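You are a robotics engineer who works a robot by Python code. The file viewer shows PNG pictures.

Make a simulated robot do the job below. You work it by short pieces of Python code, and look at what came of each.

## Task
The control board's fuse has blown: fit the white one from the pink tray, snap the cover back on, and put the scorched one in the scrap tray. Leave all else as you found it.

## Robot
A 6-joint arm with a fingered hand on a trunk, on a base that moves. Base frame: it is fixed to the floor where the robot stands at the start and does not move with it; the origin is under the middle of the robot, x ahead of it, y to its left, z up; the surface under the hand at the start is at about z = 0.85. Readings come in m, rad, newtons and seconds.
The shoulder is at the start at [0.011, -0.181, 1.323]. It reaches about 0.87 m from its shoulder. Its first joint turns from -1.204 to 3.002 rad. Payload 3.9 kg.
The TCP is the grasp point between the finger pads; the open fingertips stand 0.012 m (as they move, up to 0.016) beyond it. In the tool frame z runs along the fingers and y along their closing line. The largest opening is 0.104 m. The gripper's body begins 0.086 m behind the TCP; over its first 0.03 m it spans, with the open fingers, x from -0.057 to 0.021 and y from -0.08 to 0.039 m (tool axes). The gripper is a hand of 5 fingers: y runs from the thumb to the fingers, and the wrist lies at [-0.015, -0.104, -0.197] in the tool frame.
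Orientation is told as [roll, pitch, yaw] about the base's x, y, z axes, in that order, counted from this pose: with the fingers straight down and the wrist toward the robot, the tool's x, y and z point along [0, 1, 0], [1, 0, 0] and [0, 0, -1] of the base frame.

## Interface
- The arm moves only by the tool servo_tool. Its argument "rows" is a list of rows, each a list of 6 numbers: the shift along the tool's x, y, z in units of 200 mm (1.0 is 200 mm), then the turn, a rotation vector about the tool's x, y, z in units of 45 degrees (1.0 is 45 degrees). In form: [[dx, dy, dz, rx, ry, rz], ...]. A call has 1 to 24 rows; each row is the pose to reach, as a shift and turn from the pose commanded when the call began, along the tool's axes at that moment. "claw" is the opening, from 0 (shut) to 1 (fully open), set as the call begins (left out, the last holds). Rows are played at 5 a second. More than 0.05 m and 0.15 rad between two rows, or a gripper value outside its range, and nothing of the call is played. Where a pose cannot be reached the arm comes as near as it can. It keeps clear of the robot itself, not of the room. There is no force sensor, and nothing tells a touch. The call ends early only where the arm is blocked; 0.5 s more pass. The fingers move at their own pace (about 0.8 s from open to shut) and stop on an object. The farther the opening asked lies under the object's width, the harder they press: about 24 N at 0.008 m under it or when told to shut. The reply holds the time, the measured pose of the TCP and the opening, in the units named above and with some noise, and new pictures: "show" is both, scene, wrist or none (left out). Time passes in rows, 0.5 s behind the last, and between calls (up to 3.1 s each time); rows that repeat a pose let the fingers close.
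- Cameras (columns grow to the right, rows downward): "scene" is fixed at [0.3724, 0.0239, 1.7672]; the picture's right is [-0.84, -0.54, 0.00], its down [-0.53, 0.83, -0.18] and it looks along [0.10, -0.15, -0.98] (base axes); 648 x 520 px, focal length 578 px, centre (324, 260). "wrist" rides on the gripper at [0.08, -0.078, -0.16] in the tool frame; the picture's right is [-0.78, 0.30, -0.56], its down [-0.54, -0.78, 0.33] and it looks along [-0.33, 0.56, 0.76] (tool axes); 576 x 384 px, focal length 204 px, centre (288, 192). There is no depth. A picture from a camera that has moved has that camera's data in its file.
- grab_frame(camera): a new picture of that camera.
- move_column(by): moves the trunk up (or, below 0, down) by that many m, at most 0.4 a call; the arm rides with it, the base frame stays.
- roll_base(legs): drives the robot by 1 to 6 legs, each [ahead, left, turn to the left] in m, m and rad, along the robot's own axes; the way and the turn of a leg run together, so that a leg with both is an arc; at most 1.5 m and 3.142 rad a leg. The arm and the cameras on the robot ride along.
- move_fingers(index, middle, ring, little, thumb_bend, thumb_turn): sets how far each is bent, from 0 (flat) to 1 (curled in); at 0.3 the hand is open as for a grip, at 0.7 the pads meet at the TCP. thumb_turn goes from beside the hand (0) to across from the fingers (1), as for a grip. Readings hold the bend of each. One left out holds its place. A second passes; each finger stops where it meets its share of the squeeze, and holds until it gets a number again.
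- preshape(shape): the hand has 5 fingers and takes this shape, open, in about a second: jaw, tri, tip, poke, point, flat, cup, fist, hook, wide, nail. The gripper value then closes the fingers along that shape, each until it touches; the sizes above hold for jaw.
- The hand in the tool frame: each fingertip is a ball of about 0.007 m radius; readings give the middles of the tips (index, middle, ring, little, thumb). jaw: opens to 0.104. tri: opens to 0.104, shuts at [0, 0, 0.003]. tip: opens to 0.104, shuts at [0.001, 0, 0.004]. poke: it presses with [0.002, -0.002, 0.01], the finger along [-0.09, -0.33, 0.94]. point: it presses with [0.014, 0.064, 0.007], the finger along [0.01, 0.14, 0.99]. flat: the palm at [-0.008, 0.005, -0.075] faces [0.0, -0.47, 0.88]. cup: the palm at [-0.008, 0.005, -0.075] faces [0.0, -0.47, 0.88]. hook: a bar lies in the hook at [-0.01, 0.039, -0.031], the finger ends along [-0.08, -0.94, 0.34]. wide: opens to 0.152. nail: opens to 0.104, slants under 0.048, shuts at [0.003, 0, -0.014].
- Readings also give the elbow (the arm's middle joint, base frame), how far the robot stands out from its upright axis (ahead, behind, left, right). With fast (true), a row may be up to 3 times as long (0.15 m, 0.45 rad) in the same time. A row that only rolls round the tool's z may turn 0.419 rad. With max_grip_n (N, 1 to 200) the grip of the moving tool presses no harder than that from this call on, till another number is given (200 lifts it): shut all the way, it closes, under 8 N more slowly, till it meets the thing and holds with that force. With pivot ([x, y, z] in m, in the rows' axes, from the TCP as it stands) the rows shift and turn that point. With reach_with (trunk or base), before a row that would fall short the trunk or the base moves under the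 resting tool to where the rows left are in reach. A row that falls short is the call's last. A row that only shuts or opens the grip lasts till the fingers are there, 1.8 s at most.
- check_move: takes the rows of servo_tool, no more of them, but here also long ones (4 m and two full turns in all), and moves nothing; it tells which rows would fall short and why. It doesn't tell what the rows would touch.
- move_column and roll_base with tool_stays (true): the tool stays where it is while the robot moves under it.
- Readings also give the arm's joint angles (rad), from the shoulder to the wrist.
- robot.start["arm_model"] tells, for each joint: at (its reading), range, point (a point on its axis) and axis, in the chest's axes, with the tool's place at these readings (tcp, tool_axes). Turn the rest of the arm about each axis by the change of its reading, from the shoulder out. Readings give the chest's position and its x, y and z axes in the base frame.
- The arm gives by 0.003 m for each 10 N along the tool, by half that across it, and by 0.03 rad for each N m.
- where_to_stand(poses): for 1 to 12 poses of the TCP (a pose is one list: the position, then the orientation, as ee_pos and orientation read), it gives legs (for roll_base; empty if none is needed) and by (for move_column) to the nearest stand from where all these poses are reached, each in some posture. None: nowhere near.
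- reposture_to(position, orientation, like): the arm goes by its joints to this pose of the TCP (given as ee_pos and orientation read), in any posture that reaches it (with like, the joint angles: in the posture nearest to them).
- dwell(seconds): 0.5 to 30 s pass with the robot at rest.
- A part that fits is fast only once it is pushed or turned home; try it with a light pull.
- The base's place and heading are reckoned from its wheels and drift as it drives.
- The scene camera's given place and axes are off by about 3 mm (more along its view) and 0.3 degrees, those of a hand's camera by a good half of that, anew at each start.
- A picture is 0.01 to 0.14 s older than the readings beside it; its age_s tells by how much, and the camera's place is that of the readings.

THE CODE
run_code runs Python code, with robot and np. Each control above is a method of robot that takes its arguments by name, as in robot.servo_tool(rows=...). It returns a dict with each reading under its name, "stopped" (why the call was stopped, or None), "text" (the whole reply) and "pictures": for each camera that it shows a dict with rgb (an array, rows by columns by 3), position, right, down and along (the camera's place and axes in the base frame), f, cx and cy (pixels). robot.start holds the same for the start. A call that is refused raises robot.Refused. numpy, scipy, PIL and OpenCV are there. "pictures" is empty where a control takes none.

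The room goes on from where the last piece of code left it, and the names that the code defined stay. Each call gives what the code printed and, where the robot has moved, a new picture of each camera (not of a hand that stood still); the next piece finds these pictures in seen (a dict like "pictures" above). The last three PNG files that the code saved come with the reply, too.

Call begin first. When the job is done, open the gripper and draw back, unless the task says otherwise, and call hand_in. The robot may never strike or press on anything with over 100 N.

Request:
begin()

```text
The code runs in /workdir/runs/start0.
time_s: 0.0
ee_pos: [0.4899, -0.3659, 1.0329]
orientation: [0.002, 0.002, 0.0]
finger_gap: 0.1036
shape: jaw
bend: [0.3, 0.3, 0.3, 0.3, 0.3, 0.97]
fingertips: [[0.0059, 0.0577, 0.0032], [-0.0119, 0.0589, 0.0038], [-0.0283, 0.0593, -0.0009], [-0.0432, 0.0574, -0.0185], [0.0, -0.0593, 0.0017]]
joint angles: [-0.763, 2.147, 0.0, 1.957, 0.429, -0.328, 1.742]
elbow: [0.1585, -0.4601, 1.4325]
trunk travel left (down, up): [-0.425, 0.032]
robot x, y, heading: [0.0003, -0.0014, 0.009]
stands out: [0.565, 0.284, 0.284, 0.541]
chest position: [-0.0279, -0.0057, 1.3222]
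chest axes: [[1.0, 0.0, -0.0042], [0.0, 1.0, 0.0037], [0.0042, -0.0037, 1.0]]
at 0 s; pictures: scene, wrist
```

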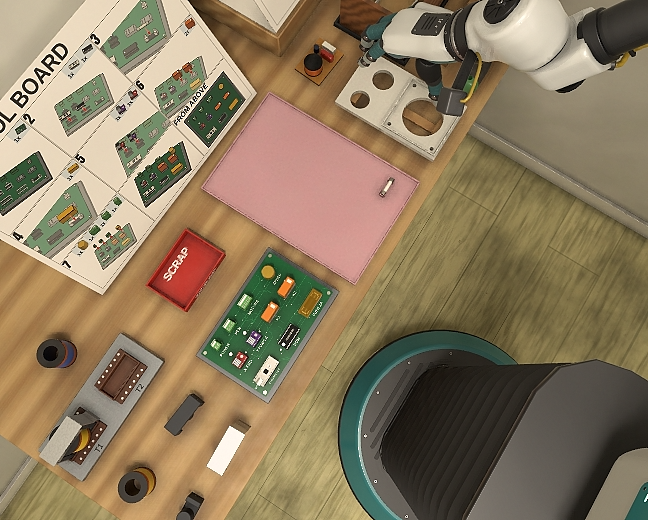

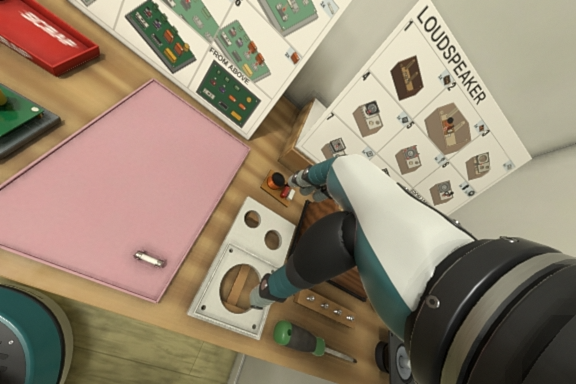

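```python
from PIL import Image
import cv2
print(robot.start.keys())
print(robot.start['arm_model'])
def crop(img,x0,y0,x1,y1,s,name):
    im=Image.fromarray(img).crop((x0,y0,x1,y1)); im=im.resize((int(im.width*s),int(im.height*s)),Image.LANCZOS); im.save(name)
P=robot.start['pictures']
for k in P:
    print(k,{a:b for a,b in P[k].items() if a!='rgb'})
crop(P['scene']['rgb'],185,235,355,415,6,'a.png')
crop(P['scene']['rgb'],0,0,260,300,4,'b.png')
crop(P['scene']['rgb'],340,150,430,230,8,'c.png')
```

```text
dict_keys(['stopped', 'text', 'time_s', 'ee_pos', 'orientation', 'finger_gap', 'shape', 'bend', 'fingertips', 'joint angles', 'elbow', 'trunk travel left (down, up)', 'robot x, y, heading', 'stands out', 'chest position', 'chest axes', 'pictures', 'arm_model'])
{'at': [-0.76271, 2.14606, 0.0, 1.95651, 0.42883, -0.32795, 1.74149], 'range': [[-1.15192, 2.96706], [-0.40143, 2.56563], [0.0, 0.0], [0.03491, 2.51327], [-2.86234, 2.86234], [-2.00713, 2.00713], [-3.00197, 3.00197]], 'point': [[0.039, -0.1067, 0.0015], [0.039, -0.1764, 0.0017], [0.0763, -0.2596, 0.0411], [0.1849, -0.4537, 0.1124], [0.2547, -0.4466, 0.0391], [0.4122, -0.3714, -0.0867], [0.4455, -0.3717, -0.1305]], 'axis': [[0.0, -1.0, 0.0037], [-0.7235, 0.0025, 0.6903], [0.0, 0.0, 0.0], [0.5792, 0.5463, 0.605], [0.5291, 0.3127, -0.7888], [0.7846, 0.1738, 0.5951], [0.605, -0.0047, -0.7962]], 'slides': [False, False, False, False, False, False, False], 'tcp': [0.5174, -0.3576, -0.2836], 'tool_axes': [[-0.0003, 1.0, -0.0061], [1.0, 0.0003, 0.004], [0.004, -0.0061, -1.0]]}
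scene {'position': array([0.3724, 0.0239, 1.7672]), 'right': array([-0.842 , -0.5395,  0.    ]), 'down': array([-0.5304,  0.8279, -0.1825]), 'along': array([ 0.0985, -0.1537, -0.9832]), 'f': 577.6, 'cx': 324.0, 'cy': 260.0, 'age_s': 0.024}
wrist {'position': array([ 0.4112, -0.2846,  1.192 ]), 'right': array([ 0.2971, -0.7765,  0.5557]), 'down': array([-0.7779, -0.5343, -0.3307]), 'along': array([ 0.5538, -0.3341, -0.7627]), 'f': 203.6, 'cx': 288.0, 'cy': 192.0, 'age_s': 0.038}
at 0 s; pictures: a.png, b.png, c.png
```

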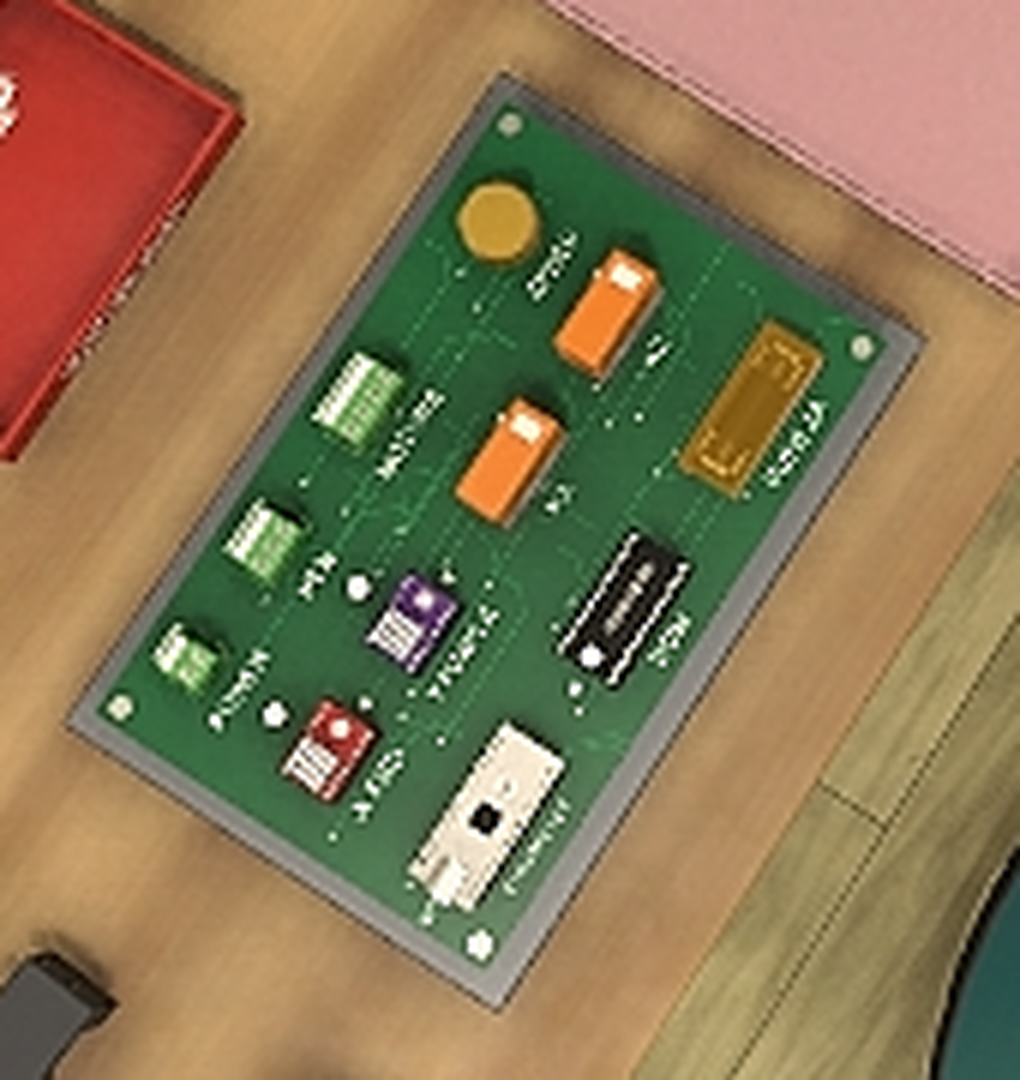

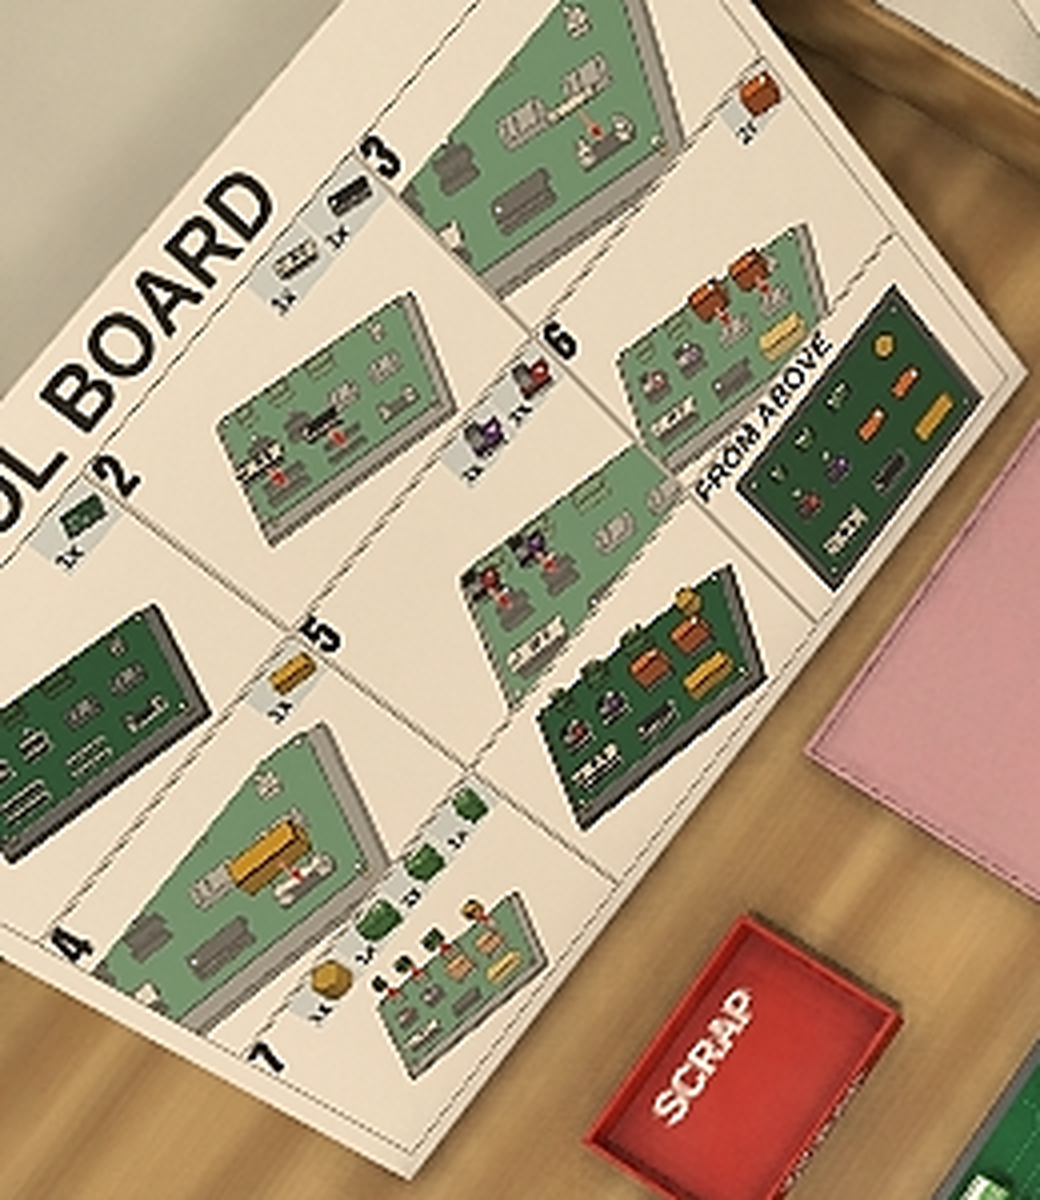

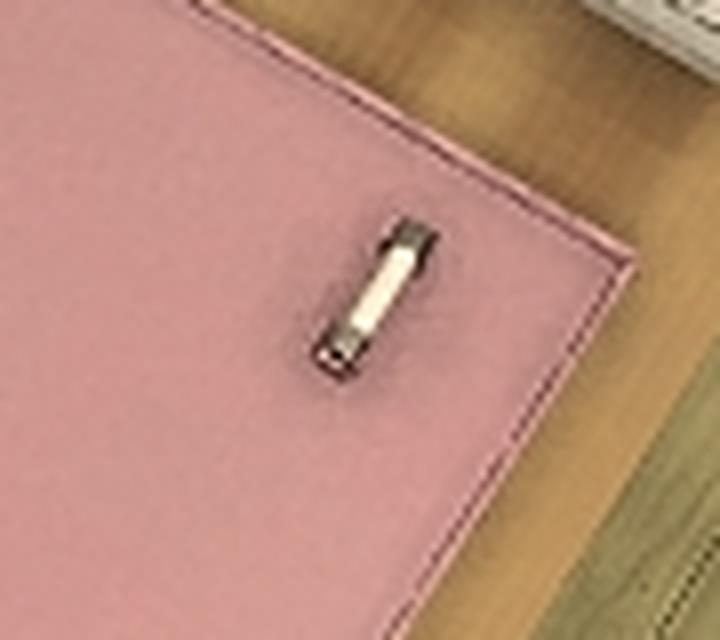

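```python
from scipy.spatial.transform import Rotation as Rot
np.set_printoptions(precision=4,suppress=True,linewidth=150)
def ray(c,u,v):
    d=c['along']+c['right']*(u-c['cx'])/c['f']+c['down']*(v-c['cy'])/c['f']
    return np.array(c['position']),d/np.linalg.norm(d)
def onz(c,u,v,z):
    o,d=ray(c,u,v); return o+d*(z-o[2])/d[2]
def proj(c,p):
    q=np.array(p)-c['position']; w=q@c['along']
    return np.array([c['cx']+c['f']*(q@c['right'])/w,c['cy']+c['f']*(q@c['down'])/w])
def tri(obs):
    A=np.zeros((3,3));b=np.zeros(3)
    for c,u,v in obs:
        o,d=ray(c,u,v);M=np.eye(3)-np.outer(d,d);A+=M;b+=M@o
    p=np.linalg.solve(A,b)
    return p,[proj(c,p)-[u,v] for c,u,v in obs]
S0=P['scene'];W0=P['wrist']
def A(x,y): return 185+x/6,235+y/6
for n,pt,z in [('cov1',A(770,320),.885),('cov2',A(823,355),.885),('cov3',A(738,497),.885),('cov4',A(682,462),.885),
  ('b1',A(503,72),.86),('b2',A(925,340),.86),('b3',A(498,1010),.86),('b4',A(68,720),.86),
  ('K2',A(605,312),.885),('K1',A(510,460),.885),('mcu',A(625,608),.875),
  ('f1',(340+415/8,150+222/8),.856),('f2',(340+330/8,150+372/8),.856),('scrap',(186,270),.853),
  ('t1',(270,92),.855),('t2',(419,182),.855),('t3',(356,283),.855),('t4',(202,188),.855)]:
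    print(n,onz(S0,*pt,z))
print(tri([(S0,386.6,187.1),(W0,150,259)]))
print(tri([(S0,419,182),(W0,159,302)]))
print(tri([(S0,270,92),(W0,249,151)]))
print(tri([(S0,202,188),(W0,155,80)]))
```

```text
cov1 [ 0.4507 -0.0678  0.885 ]
cov2 [ 0.4343 -0.0675  0.885 ]
cov3 [ 0.4329 -0.0253  0.885 ]
cov4 [ 0.4498 -0.0251  0.885 ]
b1 [ 0.5492 -0.088   0.86  ]
b2 [ 0.4156 -0.088   0.86  ]
b3 [0.4152 0.1157 0.86  ]
b4 [0.5491 0.115  0.86  ]
K2 [ 0.4875 -0.0467  0.885 ]
K1 [ 0.4869 -0.0019  0.885 ]
mcu [0.4425 0.0135 0.875 ]
f1 [ 0.4439 -0.295   0.856 ]
f2 [ 0.4418 -0.2582  0.856 ]
scrap [0.6416 0.0142 0.853 ]
t1 [ 0.6975 -0.3135  0.855 ]
t2 [ 0.4025 -0.3132  0.855 ]
t3 [ 0.4007 -0.1148  0.855 ]
t4 [ 0.6977 -0.1119  0.855 ]
(array([ 0.4408, -0.28  ,  0.8454]), [array([1.4211, 0.8745]), array([ 1.3935, -1.9865])])
(array([ 0.3997, -0.3191,  0.8419]), [array([1.9841, 0.4843]), array([ 0.9079, -2.9044])])
(array([ 0.7045, -0.3204,  0.8331]), [array([-0.0019,  0.7387]), array([ 0.6208, -0.0465])])
(array([ 0.7009, -0.1131,  0.8453]), [array([0.0603, 0.1397]), array([ 0.1965, -0.0479])])
at 0 s; pictures: none, as the robot has not moved
```

```python
R0=np.array([[0,1,0],[1,0,0],[0,0,-1]],float).T
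def Rof(o): return Rot.from_euler('xyz',o).as_matrix()@R0
def Oof(R): return Rot.from_matrix(R@R0.T).as_euler('xyz')
st={'p':np.array(robot.start['ee_pos']),'R':Rof([0,0,0]),'last':robot.start}
LOG=[]
def brief(r):
    print('t',r['time_s'],'pos',np.array(r['ee_pos']),'ori',np.array(r['orientation']),'gap',r['finger_gap'],'stopped',r['stopped'],'| cmd',st['p'],Oof(st['R']))
def mkrows(p,R,step=0.03,rstep=0.1,n=None):
    dp=st['R'].T@(np.array(p,float)-st['p']); dr=Rot.from_matrix(st['R'].T@R).as_rotvec()
    if n is None: n=max(1,int(np.ceil(max(np.linalg.norm(dp)/step,np.linalg.norm(dr)/rstep)-1e-9)))
    return [list(np.r_[dp*(i/n)/0.2,dr*(i/n)/(np.pi/4)]) for i in range(1,n+1)]
def go(p=None,o=None,step=0.03,rstep=0.1,hold=0,quiet=False,**kw):
    p=st['p'].copy() if p is None else np.array(p,float)
    R=st['R'] if o is None else (Rof(o) if np.ndim(o)==1 else o)
    rows=mkrows(p,R,step,rstep)
    if len(rows)+hold>24:
        k=20/len(rows)
        pm=st['p']+(p-st['p'])*k; Rm=st['R']@Rot.from_rotvec(Rot.from_matrix(st['R'].T@R).as_rotvec()*k).as_matrix()
        kw2={a:b for a,b in kw.items() if a!='show'}
        r=go(pm,Rm,step,rstep,0,True,**kw2)
        if r['stopped']: brief(r); return r
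        return go(p,R,step,rstep,hold,quiet,**kw)
    rows=rows+[rows[-1]]*hold
    r=robot.servo_tool(rows=[[float(x) for x in w] for w in rows],**kw)
    st['p']=p;st['R']=R;st['last']=r
    if r['stopped']:
        print(r['text'])
        st['p']=np.array(r['ee_pos']);st['R']=Rof(r['orientation'])
    if not quiet: brief(r)
    return r
def chk(p,o):
    R=Rof(o) if np.ndim(o)==1 else o
    rows=mkrows(p,R,n=6)
    return robot.check_move(rows=[[float(x) for x in w] for w in rows])['text']
print(chk([0.44,-0.046,0.87],[0,0,0]))
print(chk([0.64,0.014,0.90],[0,0,0]))
print(chk([0.44,-0.277,0.85],[0,0,0]))
r=go([0.45,-0.25,1.0],[0,0,0],show='both')
print(r['text'])
V={}
V['a']=r
```

```text
would fall short: row 3, 4, 5, 6 (row 3: joint 2 at its end (1 is at the shoulder); short by 0.037 m and 0.0 rad; no clear posture reaches the last pose from here; it does with the base 0.0 m ahead and 0.2 to the left; it does with the tool turned by [0.367, 0.367, 0.0] rad about the base axes; with reach_with the robot looks for a place from which the rows are in reach)
fingertips at the last pose, as now bent (base frame): [[0.496, -0.038, 0.868], [0.497, -0.055, 0.867], [0.497, -0.072, 0.871], [0.495, -0.087, 0.89], [0.379, -0.044, 0.869]]
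would fall short: row 2, 3, 4, 5, 6 (row 2: joint 2 at its end (1 is at the shoulder); short by 0.039 m and 0.0 rad; another posture of the arm reaches the last pose; with reach_with the robot looks for a place from which the rows are in reach)
fingertips at the last pose, as now bent (base frame): [[0.696, 0.022, 0.898], [0.697, 0.005, 0.897], [0.697, -0.012, 0.901], [0.695, -0.027, 0.92], [0.579, 0.016, 0.899]]
would fall short: row 4, 5, 6 (row 4: joint 1 at its end (1 is at the shoulder); short by 0.007 m and 0.0 rad; another posture of the arm reaches the last pose; with reach_with the robot looks for a place from which the rows are in reach)
fingertips at the last pose, as now bent (base frame): [[0.496, -0.269, 0.848], [0.497, -0.286, 0.847], [0.497, -0.303, 0.851], [0.495, -0.318, 0.87], [0.379, -0.275, 0.849]]
t 2.2 pos [ 0.4454 -0.2469  1.0003] ori [0.002 0.002 0.   ] gap 0.1036 stopped None | cmd [ 0.45 -0.25  1.  ] [0. 0. 0.]
time_s: 2.2
ee_pos: [0.4454, -0.2469, 1.0003]
orientation: [0.002, 0.002, 0.0]
finger_gap: 0.1036
shape: jaw
bend: [0.3, 0.3, 0.3, 0.3, 0.3, 0.97]
fingertips: [[0.0059, 0.0577, 0.0032], [-0.0119, 0.0589, 0.0038], [-0.0283, 0.0593, -0.0009], [-0.0432, 0.0574, -0.0185], [0.0, -0.0593, 0.0017]]
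joint angles: [-0.902, 2.428, 0.0, 2.154, 0.024, -0.569, 2.405]
elbow: [0.2274, -0.3981, 1.4533]
joints allow a turn about the tool's z of: [0.175, -0.349]
trunk travel left (down, up): [-0.425, 0.032]
robot x, y, heading: [0.0003, -0.0014, 0.009]
stands out: [0.522, 0.284, 0.284, 0.48]
chest position: [-0.0286, -0.0035, 1.3219]
chest axes: [[1.0, 0.0, -0.0044], [0.0, 1.0, 0.0029], [0.0044, -0.0029, 1.0]]
at 2 s; pictures: scene, wrist
```

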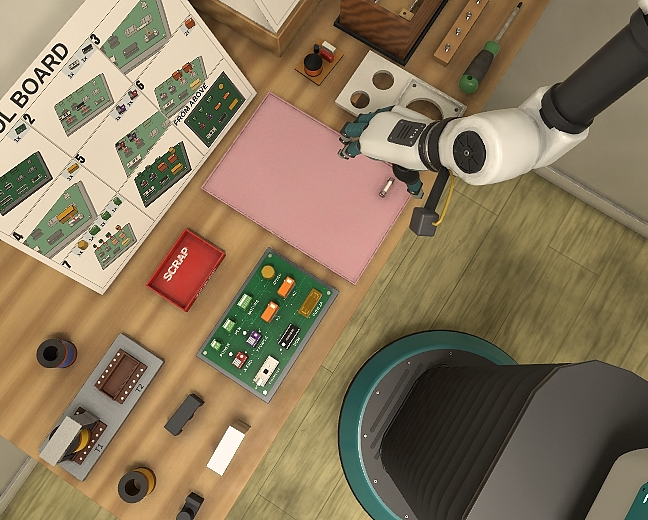

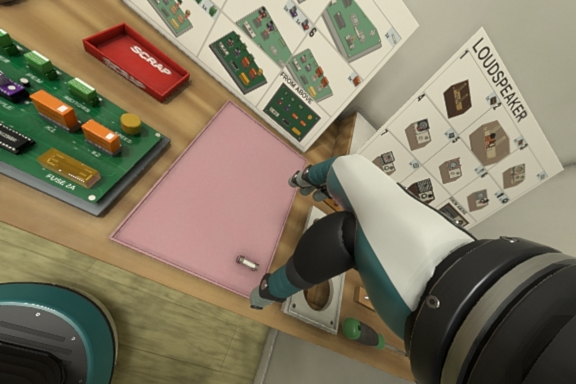

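```python
from scipy.optimize import least_squares
AM=robot.start['arm_model']
at=np.array(AM['at']);rng=np.array(AM['range']);pts=np.array(AM['point']);axs=np.array(AM['axis'])
idx=[0,1,3,4,5,6]
def fk(q):
    R=np.eye(3);t=np.zeros(3);J=[]
    for i in idx:
        a=axs[i]/np.linalg.norm(axs[i]);Ri=Rot.from_rotvec(a*(q[i]-at[i])).as_matrix()
        J.append(R@pts[i]+t)
        t=R@(pts[i]-Ri@pts[i])+t;R=R@Ri
    return R@np.array(AM['tcp'])+t,R@np.array(AM['tool_axes']).T,J
def ik(p,R,chest,q0,Rc=np.eye(3)):
    pc=Rc.T@(np.array(p)-chest);Rr=Rc.T@R
    def f(x):
        q=np.zeros(7);q[idx]=x;a,b,_=fk(q)
        return np.r_[a-pc,0.2*Rot.from_matrix(b.T@Rr).as_rotvec()]
    s=least_squares(f,np.array(q0)[idx],method='lm');q=np.zeros(7);q[idx]=s.x
    q=(q+np.pi)%(2*np.pi)-np.pi
    return q,np.linalg.norm(s.fun)
def marg(q): return np.minimum(q-rng[:,0],rng[:,1]-q)[idx].min()
r=st['last']
print(fk(np.array(r['joint angles']))[0]@np.array(r['chest axes'])+r['chest position'],r['ee_pos'])
ch=np.array(r['chest position'])
def allik(p,o,ch,n=40):
    rs=np.random.RandomState(0);out=[]
    for k in range(n):
        q0=rs.uniform(rng[:,0],rng[:,1]);q,e=ik(p,Rof(o),ch,q0)
        if e<1e-4 and not any(np.abs(q-x).max()<0.01 for x in out): out.append(q)
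    return out
for p in [[0.44,-0.046,0.87],[0.44,-0.277,0.85],[0.64,0.014,0.9]]:
    print(p)
    for q in allik(p,[0,0,0],ch): print('  ',q,round(marg(q),2),fk(q)[2][2]+ch)
poses=[[0.44,-0.046,0.87,0,0,0],[0.44,-0.046,0.97,0,0,0],[0.44,-0.277,0.85,0,0,0],[0.44,-0.277,0.97,0,0,0],[0.64,0.014,0.9,0,0,0],[0.55,-0.17,0.86,0,0,0]]
print(robot.where_to_stand(poses=poses)['text'])
```

```text
[ 0.445  -0.2432  1.0033] [0.4454, -0.2469, 1.0003]
[0.44, -0.046, 0.87]
   [-0.0105 -0.6305  0.      1.7473 -0.5615 -1.0617 -0.1181] -0.23 [0.0377 0.0142 1.0553]
   [-0.0187 -0.2259  0.      1.905   2.9567  1.2344  3.0648] -0.09 [ 0.0345 -0.107   1.0003]
   [-2.9612 -2.9565  0.     -1.5226 -0.1865  1.0589 -3.1309] -2.56 [ 0.0396 -0.1202  0.9981]
   [-1.3183 -2.918   0.      1.892   0.1263 -0.7094 -3.0284] -2.52 [ 0.3303 -0.1063  1.3753]
   [ 1.6511 -0.5159  0.     -1.3639  0.7446  0.3958 -0.256 ] -1.4 [ 0.295  -0.0164  1.3761]
   [-2.9809 -2.6099  0.     -1.3854  2.551  -0.9294  0.1169] -2.21 [ 0.0268 -0.0131  1.0367]
   [-1.325  -2.498   0.      1.7708 -2.7006  0.5717  0.2286] -2.1 [0.2744 0.0188 1.3586]
   [ 1.6257 -0.1852  0.     -1.524  -2.9483 -0.5442  3.1324] -1.56 [ 0.3336 -0.1188  1.3714]
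[0.44, -0.277, 0.85]
   [-1.3874  2.9623  0.      1.8465  3.0186  0.734  -0.0672] -0.4 [ 0.336  -0.2388  1.3542]
   [-0.0253  0.1808  0.      1.8536  0.1562 -1.1793  0.0553] 0.58 [ 0.0323 -0.2406  0.9976]
   [-0.0181  0.5724  0.      1.709  -2.6154  1.0255 -3.0539] -0.05 [ 0.0355 -0.3602  1.0456]
   [ 1.5834  0.4705  0.     -1.3239  2.4277 -0.4263 -2.8611] -1.36 [ 0.305  -0.3298  1.358 ]
   [ 1.5602  0.1501  0.     -1.4759 -0.1777  0.5621  0.0336] -1.51 [ 0.338  -0.2293  1.3505]
   [-1.3943  2.5629  0.      1.7221 -0.4575 -0.5999  3.0016] -0.24 [ 0.2884 -0.3609  1.3438]
   [-2.9906  2.6568  0.     -1.3452  0.5645  0.8814  3.0059] -1.84 [ 0.0251 -0.3352  1.0303]
[0.64, 0.014, 0.9]
   [ 0.7015 -0.2274  0.      0.9752  2.8823  1.0478 -2.9946] -0.02 [ 0.2415 -0.1061  1.0965]
   [-1.489  -2.865   0.      1.1241  0.9674 -0.1747  2.4191] -2.46 [ 0.3301 -0.0895  1.3198]
   [-2.2359 -2.9299  0.     -0.5738 -0.2678  0.8582 -2.9066] -2.53 [ 0.2467 -0.1112  1.1004]
   [ 1.4167 -0.3564  0.     -0.6918 -1.1599 -0.2731  1.402 ] -0.73 [ 0.3215 -0.0645  1.3054]
   [ 0.7207 -0.432   0.      0.7846 -0.5386 -0.9418  0.3751] -0.03 [ 0.2314 -0.0421  1.1172]
   [-2.262  -2.7345  0.     -0.4575  2.5769 -0.796   0.5192] -2.33 [ 0.2257 -0.0497  1.1066]
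   [ 1.4438 -0.2187  0.     -0.4741  2.7149  0.3664 -2.5801] -0.51 [ 0.3347 -0.1081  1.3123]
   [-1.5347 -2.9005  0.      0.7737 -0.5934  0.2415 -2.3606] -2.5 [ 0.3326 -0.1009  1.3054]
legs: [[0.075, 0.3, 0.0], [0.0, 0.0, -0.262]]
by: -0.1
at 2 s; pictures: scene, wrist
```

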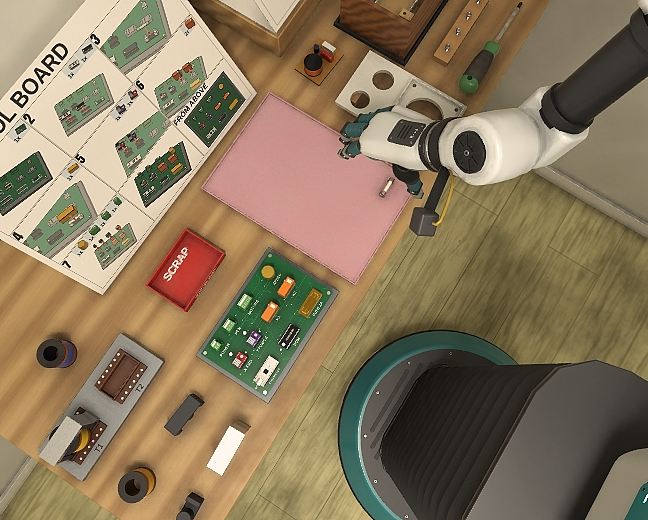

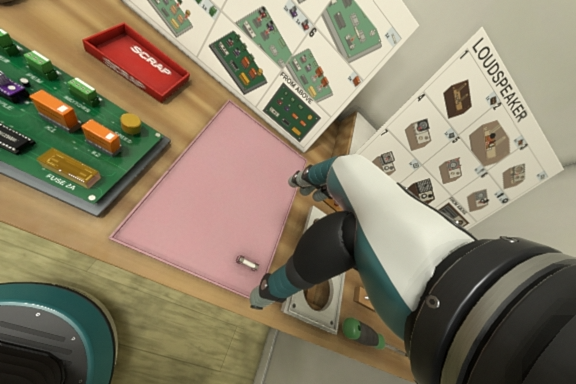

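```python
T=[[0.44,-0.046,0.87],[0.44,-0.046,0.98],[0.44,-0.277,0.85],[0.44,-0.277,0.97],[0.62,0.0,0.89],[0.5,-0.17,0.86]]
qa=np.array([-0.0253,0.1808,0,1.8536,0.1562,-1.1793,0.0553]);qb=at.copy()
for name,q0 in [('down',qa),('up',qb)]:
  for dx in [0,-0.05]:
    for dy in [0.15,0.22,0.3,0.38]:
        for dz in [0,-0.08,-0.16]:
            ms=[]
            for p in T:
                q,e=ik(p,Rof([0,0,0]),ch+[dx,dy,dz],q0); ms.append(marg(q) if e<1e-4 else -9)
            print(name,dx,dy,dz,np.round(ms,2))
```

```text
down 0 0.15 0 [0.28 0.24 0.85 0.57 0.24 0.68]
down 0 0.15 -0.08 [ 0.25  0.1   0.64 -9.    0.22  0.62]
down 0 0.15 -0.16 [ 0.2  -0.15  0.5  -9.    0.21  0.4 ]
down 0 0.22 0 [0.55 0.37 1.02 0.74 0.39 0.86]
down 0 0.22 -0.08 [ 0.42  0.14  0.81 -9.    0.38  0.73]
down 0 0.22 -0.16 [ 0.24 -0.12  0.67 -9.    0.38  0.55]
down 0 0.3 0 [ 0.66  0.42  1.15 -9.    0.55  1.01]
down 0 0.3 -0.08 [ 0.47  0.3   1.09 -9.    0.57  0.86]
down 0 0.3 -0.16 [ 0.34  0.26  0.52 -9.    0.48  0.72]
down 0 0.38 0 [ 0.79  0.55 -9.   -0.14  0.7   1.01]
down 0 0.38 -0.08 [ 0.6  -9.    0.91  0.85  0.74  0.92]
down 0 0.38 -0.16 [ 0.47 -9.    0.9   0.68  0.55  0.79]
down -0.05 0.15 0 [0.3  0.27 0.94 0.75 0.26 0.63]
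down -0.05 0.15 -0.08 [0.28 0.18 0.83 0.61 0.25 0.66]
down -0.05 0.15 -0.16 [ 0.27 -0.04  0.68  0.43  0.24  0.44]
down -0.05 0.22 0 [0.53 0.43 1.06 0.86 0.39 0.78]
down -0.05 0.22 -0.08 [0.53 0.19 0.92 0.74 0.39 0.73]
down -0.05 0.22 -0.16 [ 0.28 -0.03  0.8   0.56  0.39  0.54]
down -0.05 0.3 0 [0.77 0.56 0.87 0.89 0.53 0.92]
down -0.05 0.3 -0.08 [ 0.64  0.36  0.96 -0.18  0.54  0.82]
down -0.05 0.3 -0.16 [0.43 0.15 0.83 0.37 0.55 0.65]
down -0.05 0.38 0 [ 0.95  0.73 -9.   -0.43  0.36  0.58]
down -0.05 0.38 -0.08 [ 0.78  0.58 -9.    0.71  0.68  0.89]
down -0.05 0.38 -0.16 [0.64 0.52 0.78 0.54 0.69 0.72]
up 0 0.15 0 [-0.23 -0.1  -0.24  0.31 -9.   -0.24]
up 0 0.15 -0.08 [-0.14 -0.04  0.11 -9.   -9.    0.02]
up 0 0.15 -0.16 [-0.06 -0.05  0.51 -9.   -9.    0.25]
up 0 0.22 0 [-0.18  0.18 -0.3   0.36 -0.55 -0.26]
up 0 0.22 -0.08 [ 0.08  0.24 -9.   -9.   -9.    0.02]
up 0 0.22 -0.16 [ 0.3   0.15  0.67 -9.   -9.    0.31]
up 0 0.3 0 [-0.16  0.26 -0.41  1.01 -0.39 -0.33]
up 0 0.3 -0.08 [ 0.14  0.3   0.02 -9.   -9.   -0.02]
up 0 0.3 -0.16 [ 0.36  0.23  0.52 -9.   -9.    0.32]
up 0 0.38 0 [-0.16  0.37 -9.   -0.14 -0.35 -0.44]
up 0 0.38 -0.08 [ 0.19 -9.   -0.35 -0.28 -0.18 -0.08]
up 0 0.38 -0.16 [ 0.47 -9.    0.01  0.68 -9.   -9.  ]
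up -0.05 0.15 0 [-0.28 -0.2  -0.31 -9.   -9.   -0.3 ]
up -0.05 0.15 -0.08 [-0.22 -0.16 -0.01  0.48 -9.   -0.13]
up -0.05 0.15 -0.16 [-0.17 -0.17  0.31  0.53 -0.48 -9.  ]
up -0.05 0.22 0 [-0.2   0.06 -0.4  -9.   -2.73 -0.34]
up -0.05 0.22 -0.08 [ 0.02  0.13 -0.02  0.49 -9.   -0.08]
up -0.05 0.22 -0.16 [ 0.11  0.11  0.32  0.56 -9.   -9.  ]
up -0.05 0.3 0 [-0.2   0.17 -0.55 -0.01 -0.43 -0.45]
up -0.05 0.3 -0.08 [ 0.07  0.39 -0.17 -0.18 -0.36 -0.1 ]
up -0.05 0.3 -0.16 [ 0.35  0.36 -9.    0.37 -0.2  -9.  ]
up -0.05 0.38 0 [-0.23 -9.   -9.   -0.43 -0.58 -0.65]
up -0.05 0.38 -0.08 [ 0.07  0.52 -9.    0.71 -0.27 -0.27]
up -0.05 0.38 -0.16 [ 0.4   0.52 -0.24 -0.2  -0.08 -0.  ]
at 2 s; pictures: none, as the robot has not moved
```

```python
for p in [[0.47,-0.3,1.05],[0.5,-0.3,1.05],[0.5,-0.3,1.08]]:
    print(p,[(q,round(marg(q),2)) for q in allik(p,[0,0,0],ch) if marg(q)>0])
r=go([0.47,-0.3,1.06],[0,0,0])
print(r['joint angles'])
```

```text
[0.47, -0.3, 1.05] [(array([-0.7332,  2.2394,  0.    ,  2.1158,  0.3509, -0.4464,  1.932 ]), np.float64(0.33)), (array([ 0.3157,  0.8278,  0.    ,  1.8883, -2.362 ,  1.4624, -2.9065]), np.float64(0.1)), (array([ 0.3045,  0.3839,  0.    ,  2.1193,  0.3695, -1.7418,  0.2023]), np.float64(0.27))]
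[0.5, -0.3, 1.05] [(array([ 0.4043,  0.7268,  0.    ,  1.7875, -2.4347,  1.4934, -2.996 ]), np.float64(0.01)), (array([ 0.3935,  0.322 ,  0.    ,  1.9975,  0.3184, -1.7247,  0.1356]), np.float64(0.28)), (array([-0.7902,  2.3584,  0.    ,  1.9914,  0.2881, -0.3349,  2.0926]), np.float64(0.21))]
[0.5, -0.3, 1.08] [(array([ 0.4685,  0.7405,  0.    ,  1.8022, -2.4123,  1.566 , -2.9842]), np.float64(0.02)), (array([ 0.4573,  0.3326,  0.    ,  2.02  ,  0.3394, -1.8077,  0.1493]), np.float64(0.2)), (array([-0.704 ,  2.5314,  0.    ,  1.7312, -1.3802,  0.1262, -2.3591]), np.float64(0.03)), (array([-0.695 ,  2.3515,  0.    ,  2.0484,  0.4878, -0.3496,  1.905 ]), np.float64(0.21))]
t 3.3 pos [ 0.4665 -0.2965  1.0623] ori [0.004 0.002 0.001] gap 0.1039 stopped None | cmd [ 0.47 -0.3   1.06] [0. 0. 0.]
[-0.675, 2.239, 0.0, 2.171, 0.426, -0.482, 1.871]
at 3 s; pictures: scene, wrist
```

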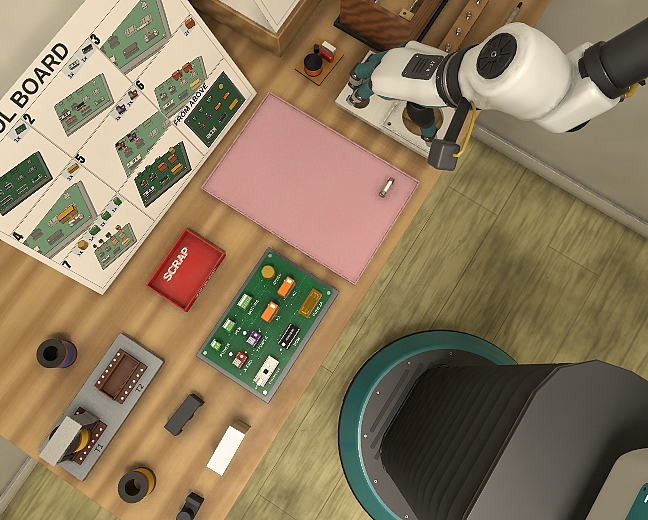

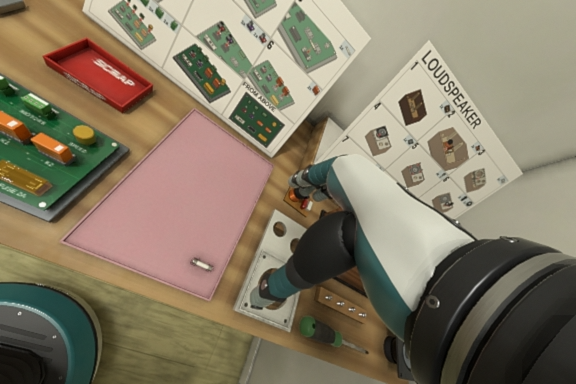

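```python
try:
    r=robot.reposture_to(position=[0.48,-0.29,1.05],orientation=[0,0,0],like=[0.33,0.35,0,2.08,0.35,-1.74,0.18])
    print(r['text'])
    st['p']=np.array([0.48,-0.29,1.05]);st['R']=Rof([0,0,0]);st['last']=r
except robot.Refused as e: print('refused',e)
```

```text
time_s: 8.3
ee_pos: [0.4799, -0.2909, 1.0493]
orientation: [-0.002, 0.0, -0.002]
finger_gap: 0.1039
shape: jaw
bend: [0.3, 0.3, 0.3, 0.3, 0.3, 0.97]
fingertips: [[0.0059, 0.0577, 0.0032], [-0.0119, 0.0589, 0.0038], [-0.0283, 0.0593, -0.0009], [-0.0432, 0.0574, -0.0185], [0.0, -0.0593, 0.0017]]
joint angles: [0.356, 0.29, 0.0, 2.093, 0.278, -1.778, 0.145]
elbow: [0.1474, -0.2777, 1.0361]
trunk travel left (down, up): [-0.425, 0.032]
robot x, y, heading: [0.0003, -0.0014, 0.009]
stands out: [0.556, 0.284, 0.284, 0.352]
chest position: [-0.0274, -0.0029, 1.3219]
chest axes: [[1.0, 0.0, -0.0044], [0.0, 1.0, 0.0026], [0.0044, -0.0026, 1.0]]
at 8 s; pictures: scene, wrist
```

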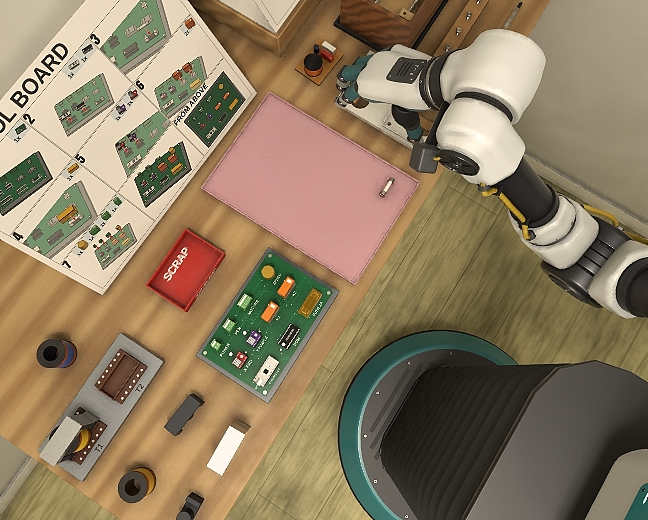

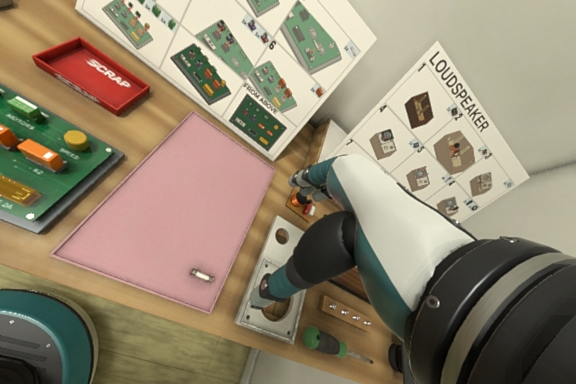

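```python
r=robot.roll_base(legs=[[-0.03,0.25,0.0]])
print(r['text'])
st['p']=np.array(r['ee_pos']);st['R']=Rof(r['orientation']);st['last']=r
```

```text
time_s: 10.9
ee_pos: [0.4504, -0.0362, 1.0506]
orientation: [-0.002, 0.0, -0.004]
finger_gap: 0.1039
shape: jaw
bend: [0.3, 0.3, 0.3, 0.3, 0.3, 0.97]
fingertips: [[0.0059, 0.0577, 0.0032], [-0.0119, 0.0589, 0.0038], [-0.0283, 0.0593, -0.0009], [-0.0432, 0.0574, -0.0185], [0.0, -0.0593, 0.0017]]
joint angles: [0.356, 0.291, 0.0, 2.093, 0.279, -1.778, 0.147]
elbow: [0.1207, -0.024, 1.0371]
trunk travel left (down, up): [-0.424, 0.033]
robot x, y, heading: [-0.029, 0.2538, -0.004]
stands out: [0.556, 0.297, 0.287, 0.353]
chest position: [-0.057, 0.2501, 1.3209]
chest axes: [[1.0, -0.0013, -0.0043], [0.0013, 1.0, 0.0025], [0.0043, -0.0026, 1.0]]
at 11 s; pictures: scene, wrist
```

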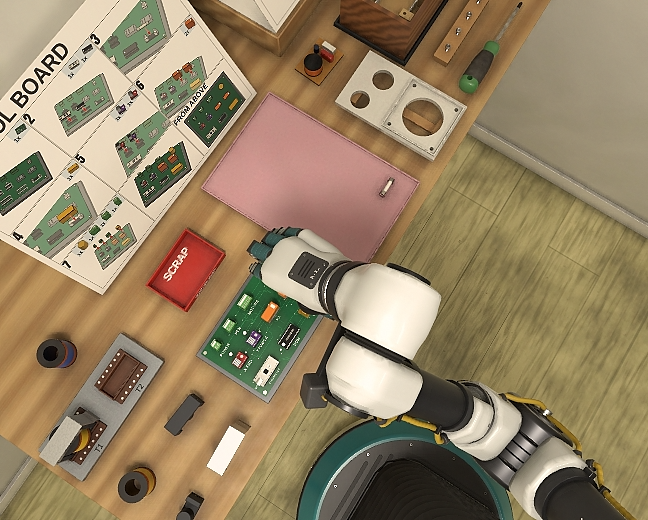

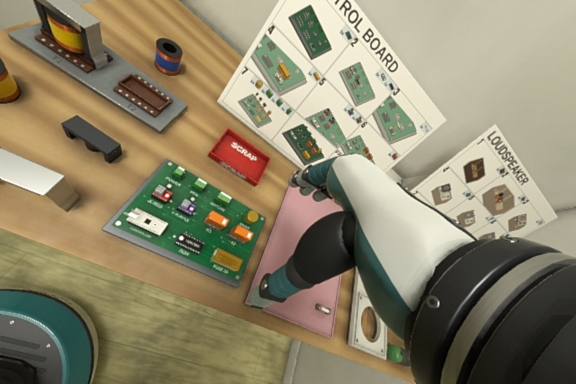

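```python
def snap(n=4,cam='wrist'):
    fs=[robot.grab_frame(camera=cam) for i in range(n)]
    ps=[f['pictures'][cam] for f in fs]
    c={k:np.mean([np.array(p[k],float) for p in ps],axis=0) for k in ['position','right','down','along']}
    for k in ['f','cx','cy']: c[k]=ps[0][k]
    c['rgb']=np.clip(np.mean([p['rgb'].astype(float) for p in ps],axis=0)+.5,0,255).astype(np.uint8)
    c['sd']=np.std([p['position'] for p in ps],axis=0)
    if 'ee_pos' in fs[0]:
        c['p']=np.mean([f['ee_pos'] for f in fs],axis=0);c['o']=np.mean([f['orientation'] for f in fs],axis=0)
    return c
r=go([0.44,-0.046,0.94],[0,0,0])
f=robot.grab_frame(camera='wrist');print(f.keys(),f['text'])
V['c1']=snap();print(V['c1']['sd'],V['c1']['position'])
def zoom(c,p,h=60,s=8,name='a.png'):
    u,v=proj(c,p);x0=int(u-h);y0=int(v-h);crop(c['rgb'],x0,y0,x0+2*h,y0+2*h,s,name);print(name,'origin',x0,y0,'scale',s);return x0,y0
zoom(V['c1'],[0.442,-0.046,0.87])
```

```text
t 12.2 pos [ 0.4402 -0.046   0.9385] ori [-0.002  0.    -0.004] gap 0.1039 stopped None | cmd [ 0.44  -0.046  0.94 ] [0. 0. 0.]
dict_keys(['stopped', 'text', 'taken', 'pictures']) taken
[0. 0. 0.] [0.3636 0.0347 1.099 ]
a.png origin 192 179 scale 8
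at 12 s; pictures: scene, wrist, a.png
```

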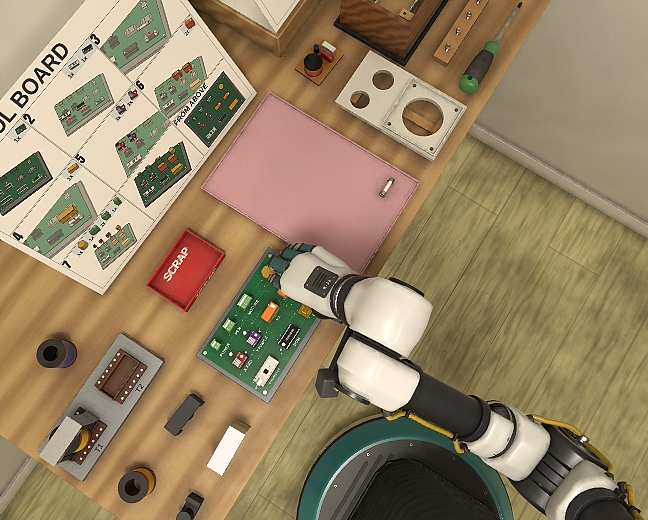

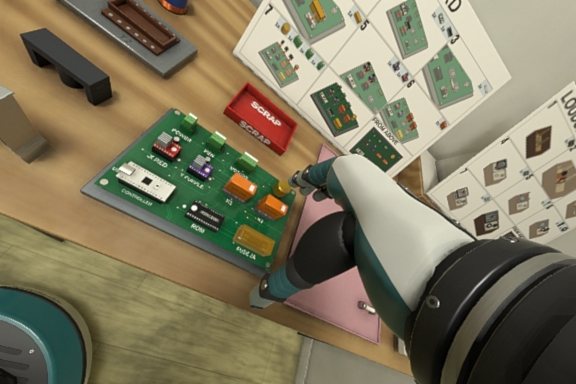

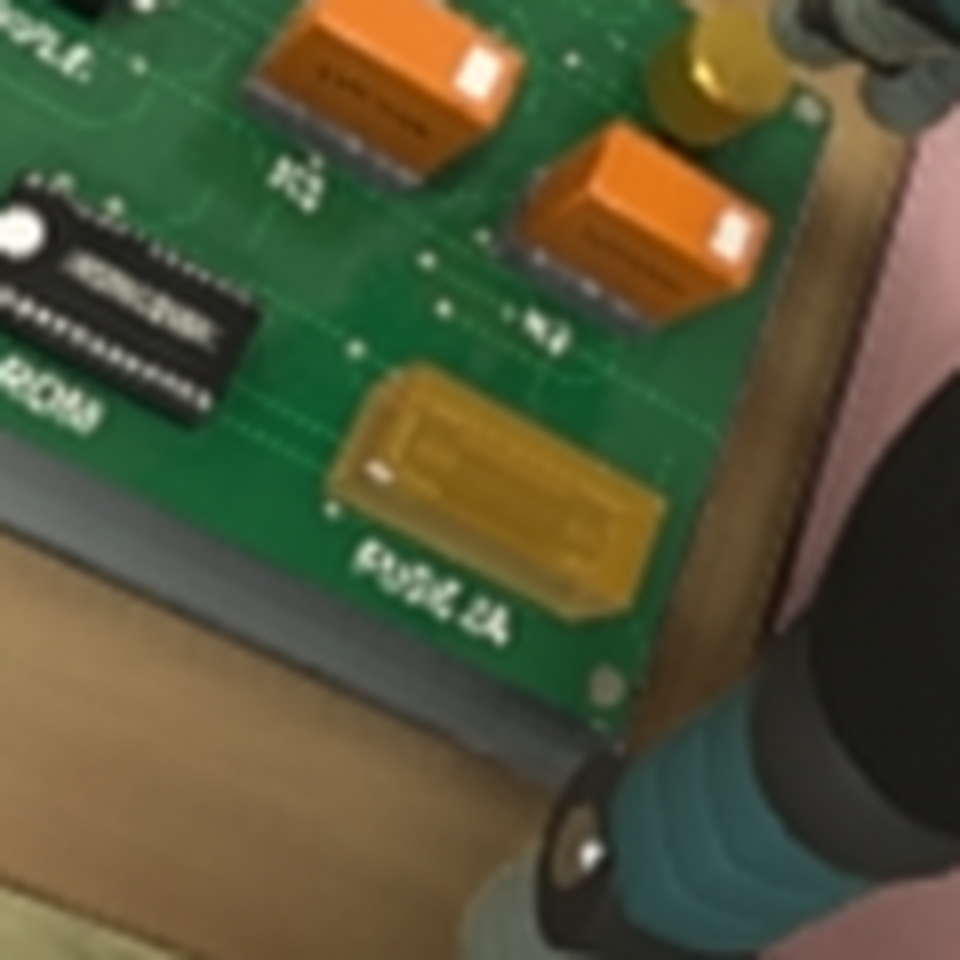

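```python
a=robot.grab_frame(camera='wrist')['pictures']['wrist']['rgb'].astype(float);b=robot.grab_frame(camera='wrist')['pictures']['wrist']['rgb'].astype(float)
print('noise',np.std(a-b))
def view(name,p,o=[0,0,0],**kw):
    r=go(p,o,hold=2,**kw);c=snap();c['p']=np.array(r['ee_pos']);c['o']=np.array(r['orientation']);V[name]=c;return c
view('c2',[0.50,-0.12,0.925])
view('c3',[0.42,-0.17,0.915])
view('c4',[0.38,-0.09,0.915])
zoom(V['c2'],[0.442,-0.046,0.87],name='a.png')
zoom(V['c3'],[0.442,-0.046,0.87],name='b.png')
zoom(V['c4'],[0.442,-0.046,0.87],name='c.png')
```

```text
noise 4.662462456820124
t 13.6 pos [ 0.4994 -0.1192  0.9238] ori [ 0.     0.001 -0.002] gap 0.1039 stopped None | cmd [ 0.5   -0.12   0.925] [0. 0. 0.]
t 15.2 pos [ 0.4195 -0.1694  0.9137] ori [-0.002  0.    -0.004] gap 0.1039 stopped None | cmd [ 0.42  -0.17   0.915] [0. 0. 0.]
t 17.0 pos [ 0.381  -0.091   0.9131] ori [-0.002  0.    -0.004] gap 0.1039 stopped None | cmd [ 0.38  -0.09   0.915] [0. 0. 0.]
a.png origin 103 199 scale 8
b.png origin 107 96 scale 8
c.png origin 192 114 scale 8
at 17 s; pictures: scene, wrist, a.png, b.png, c.png
```

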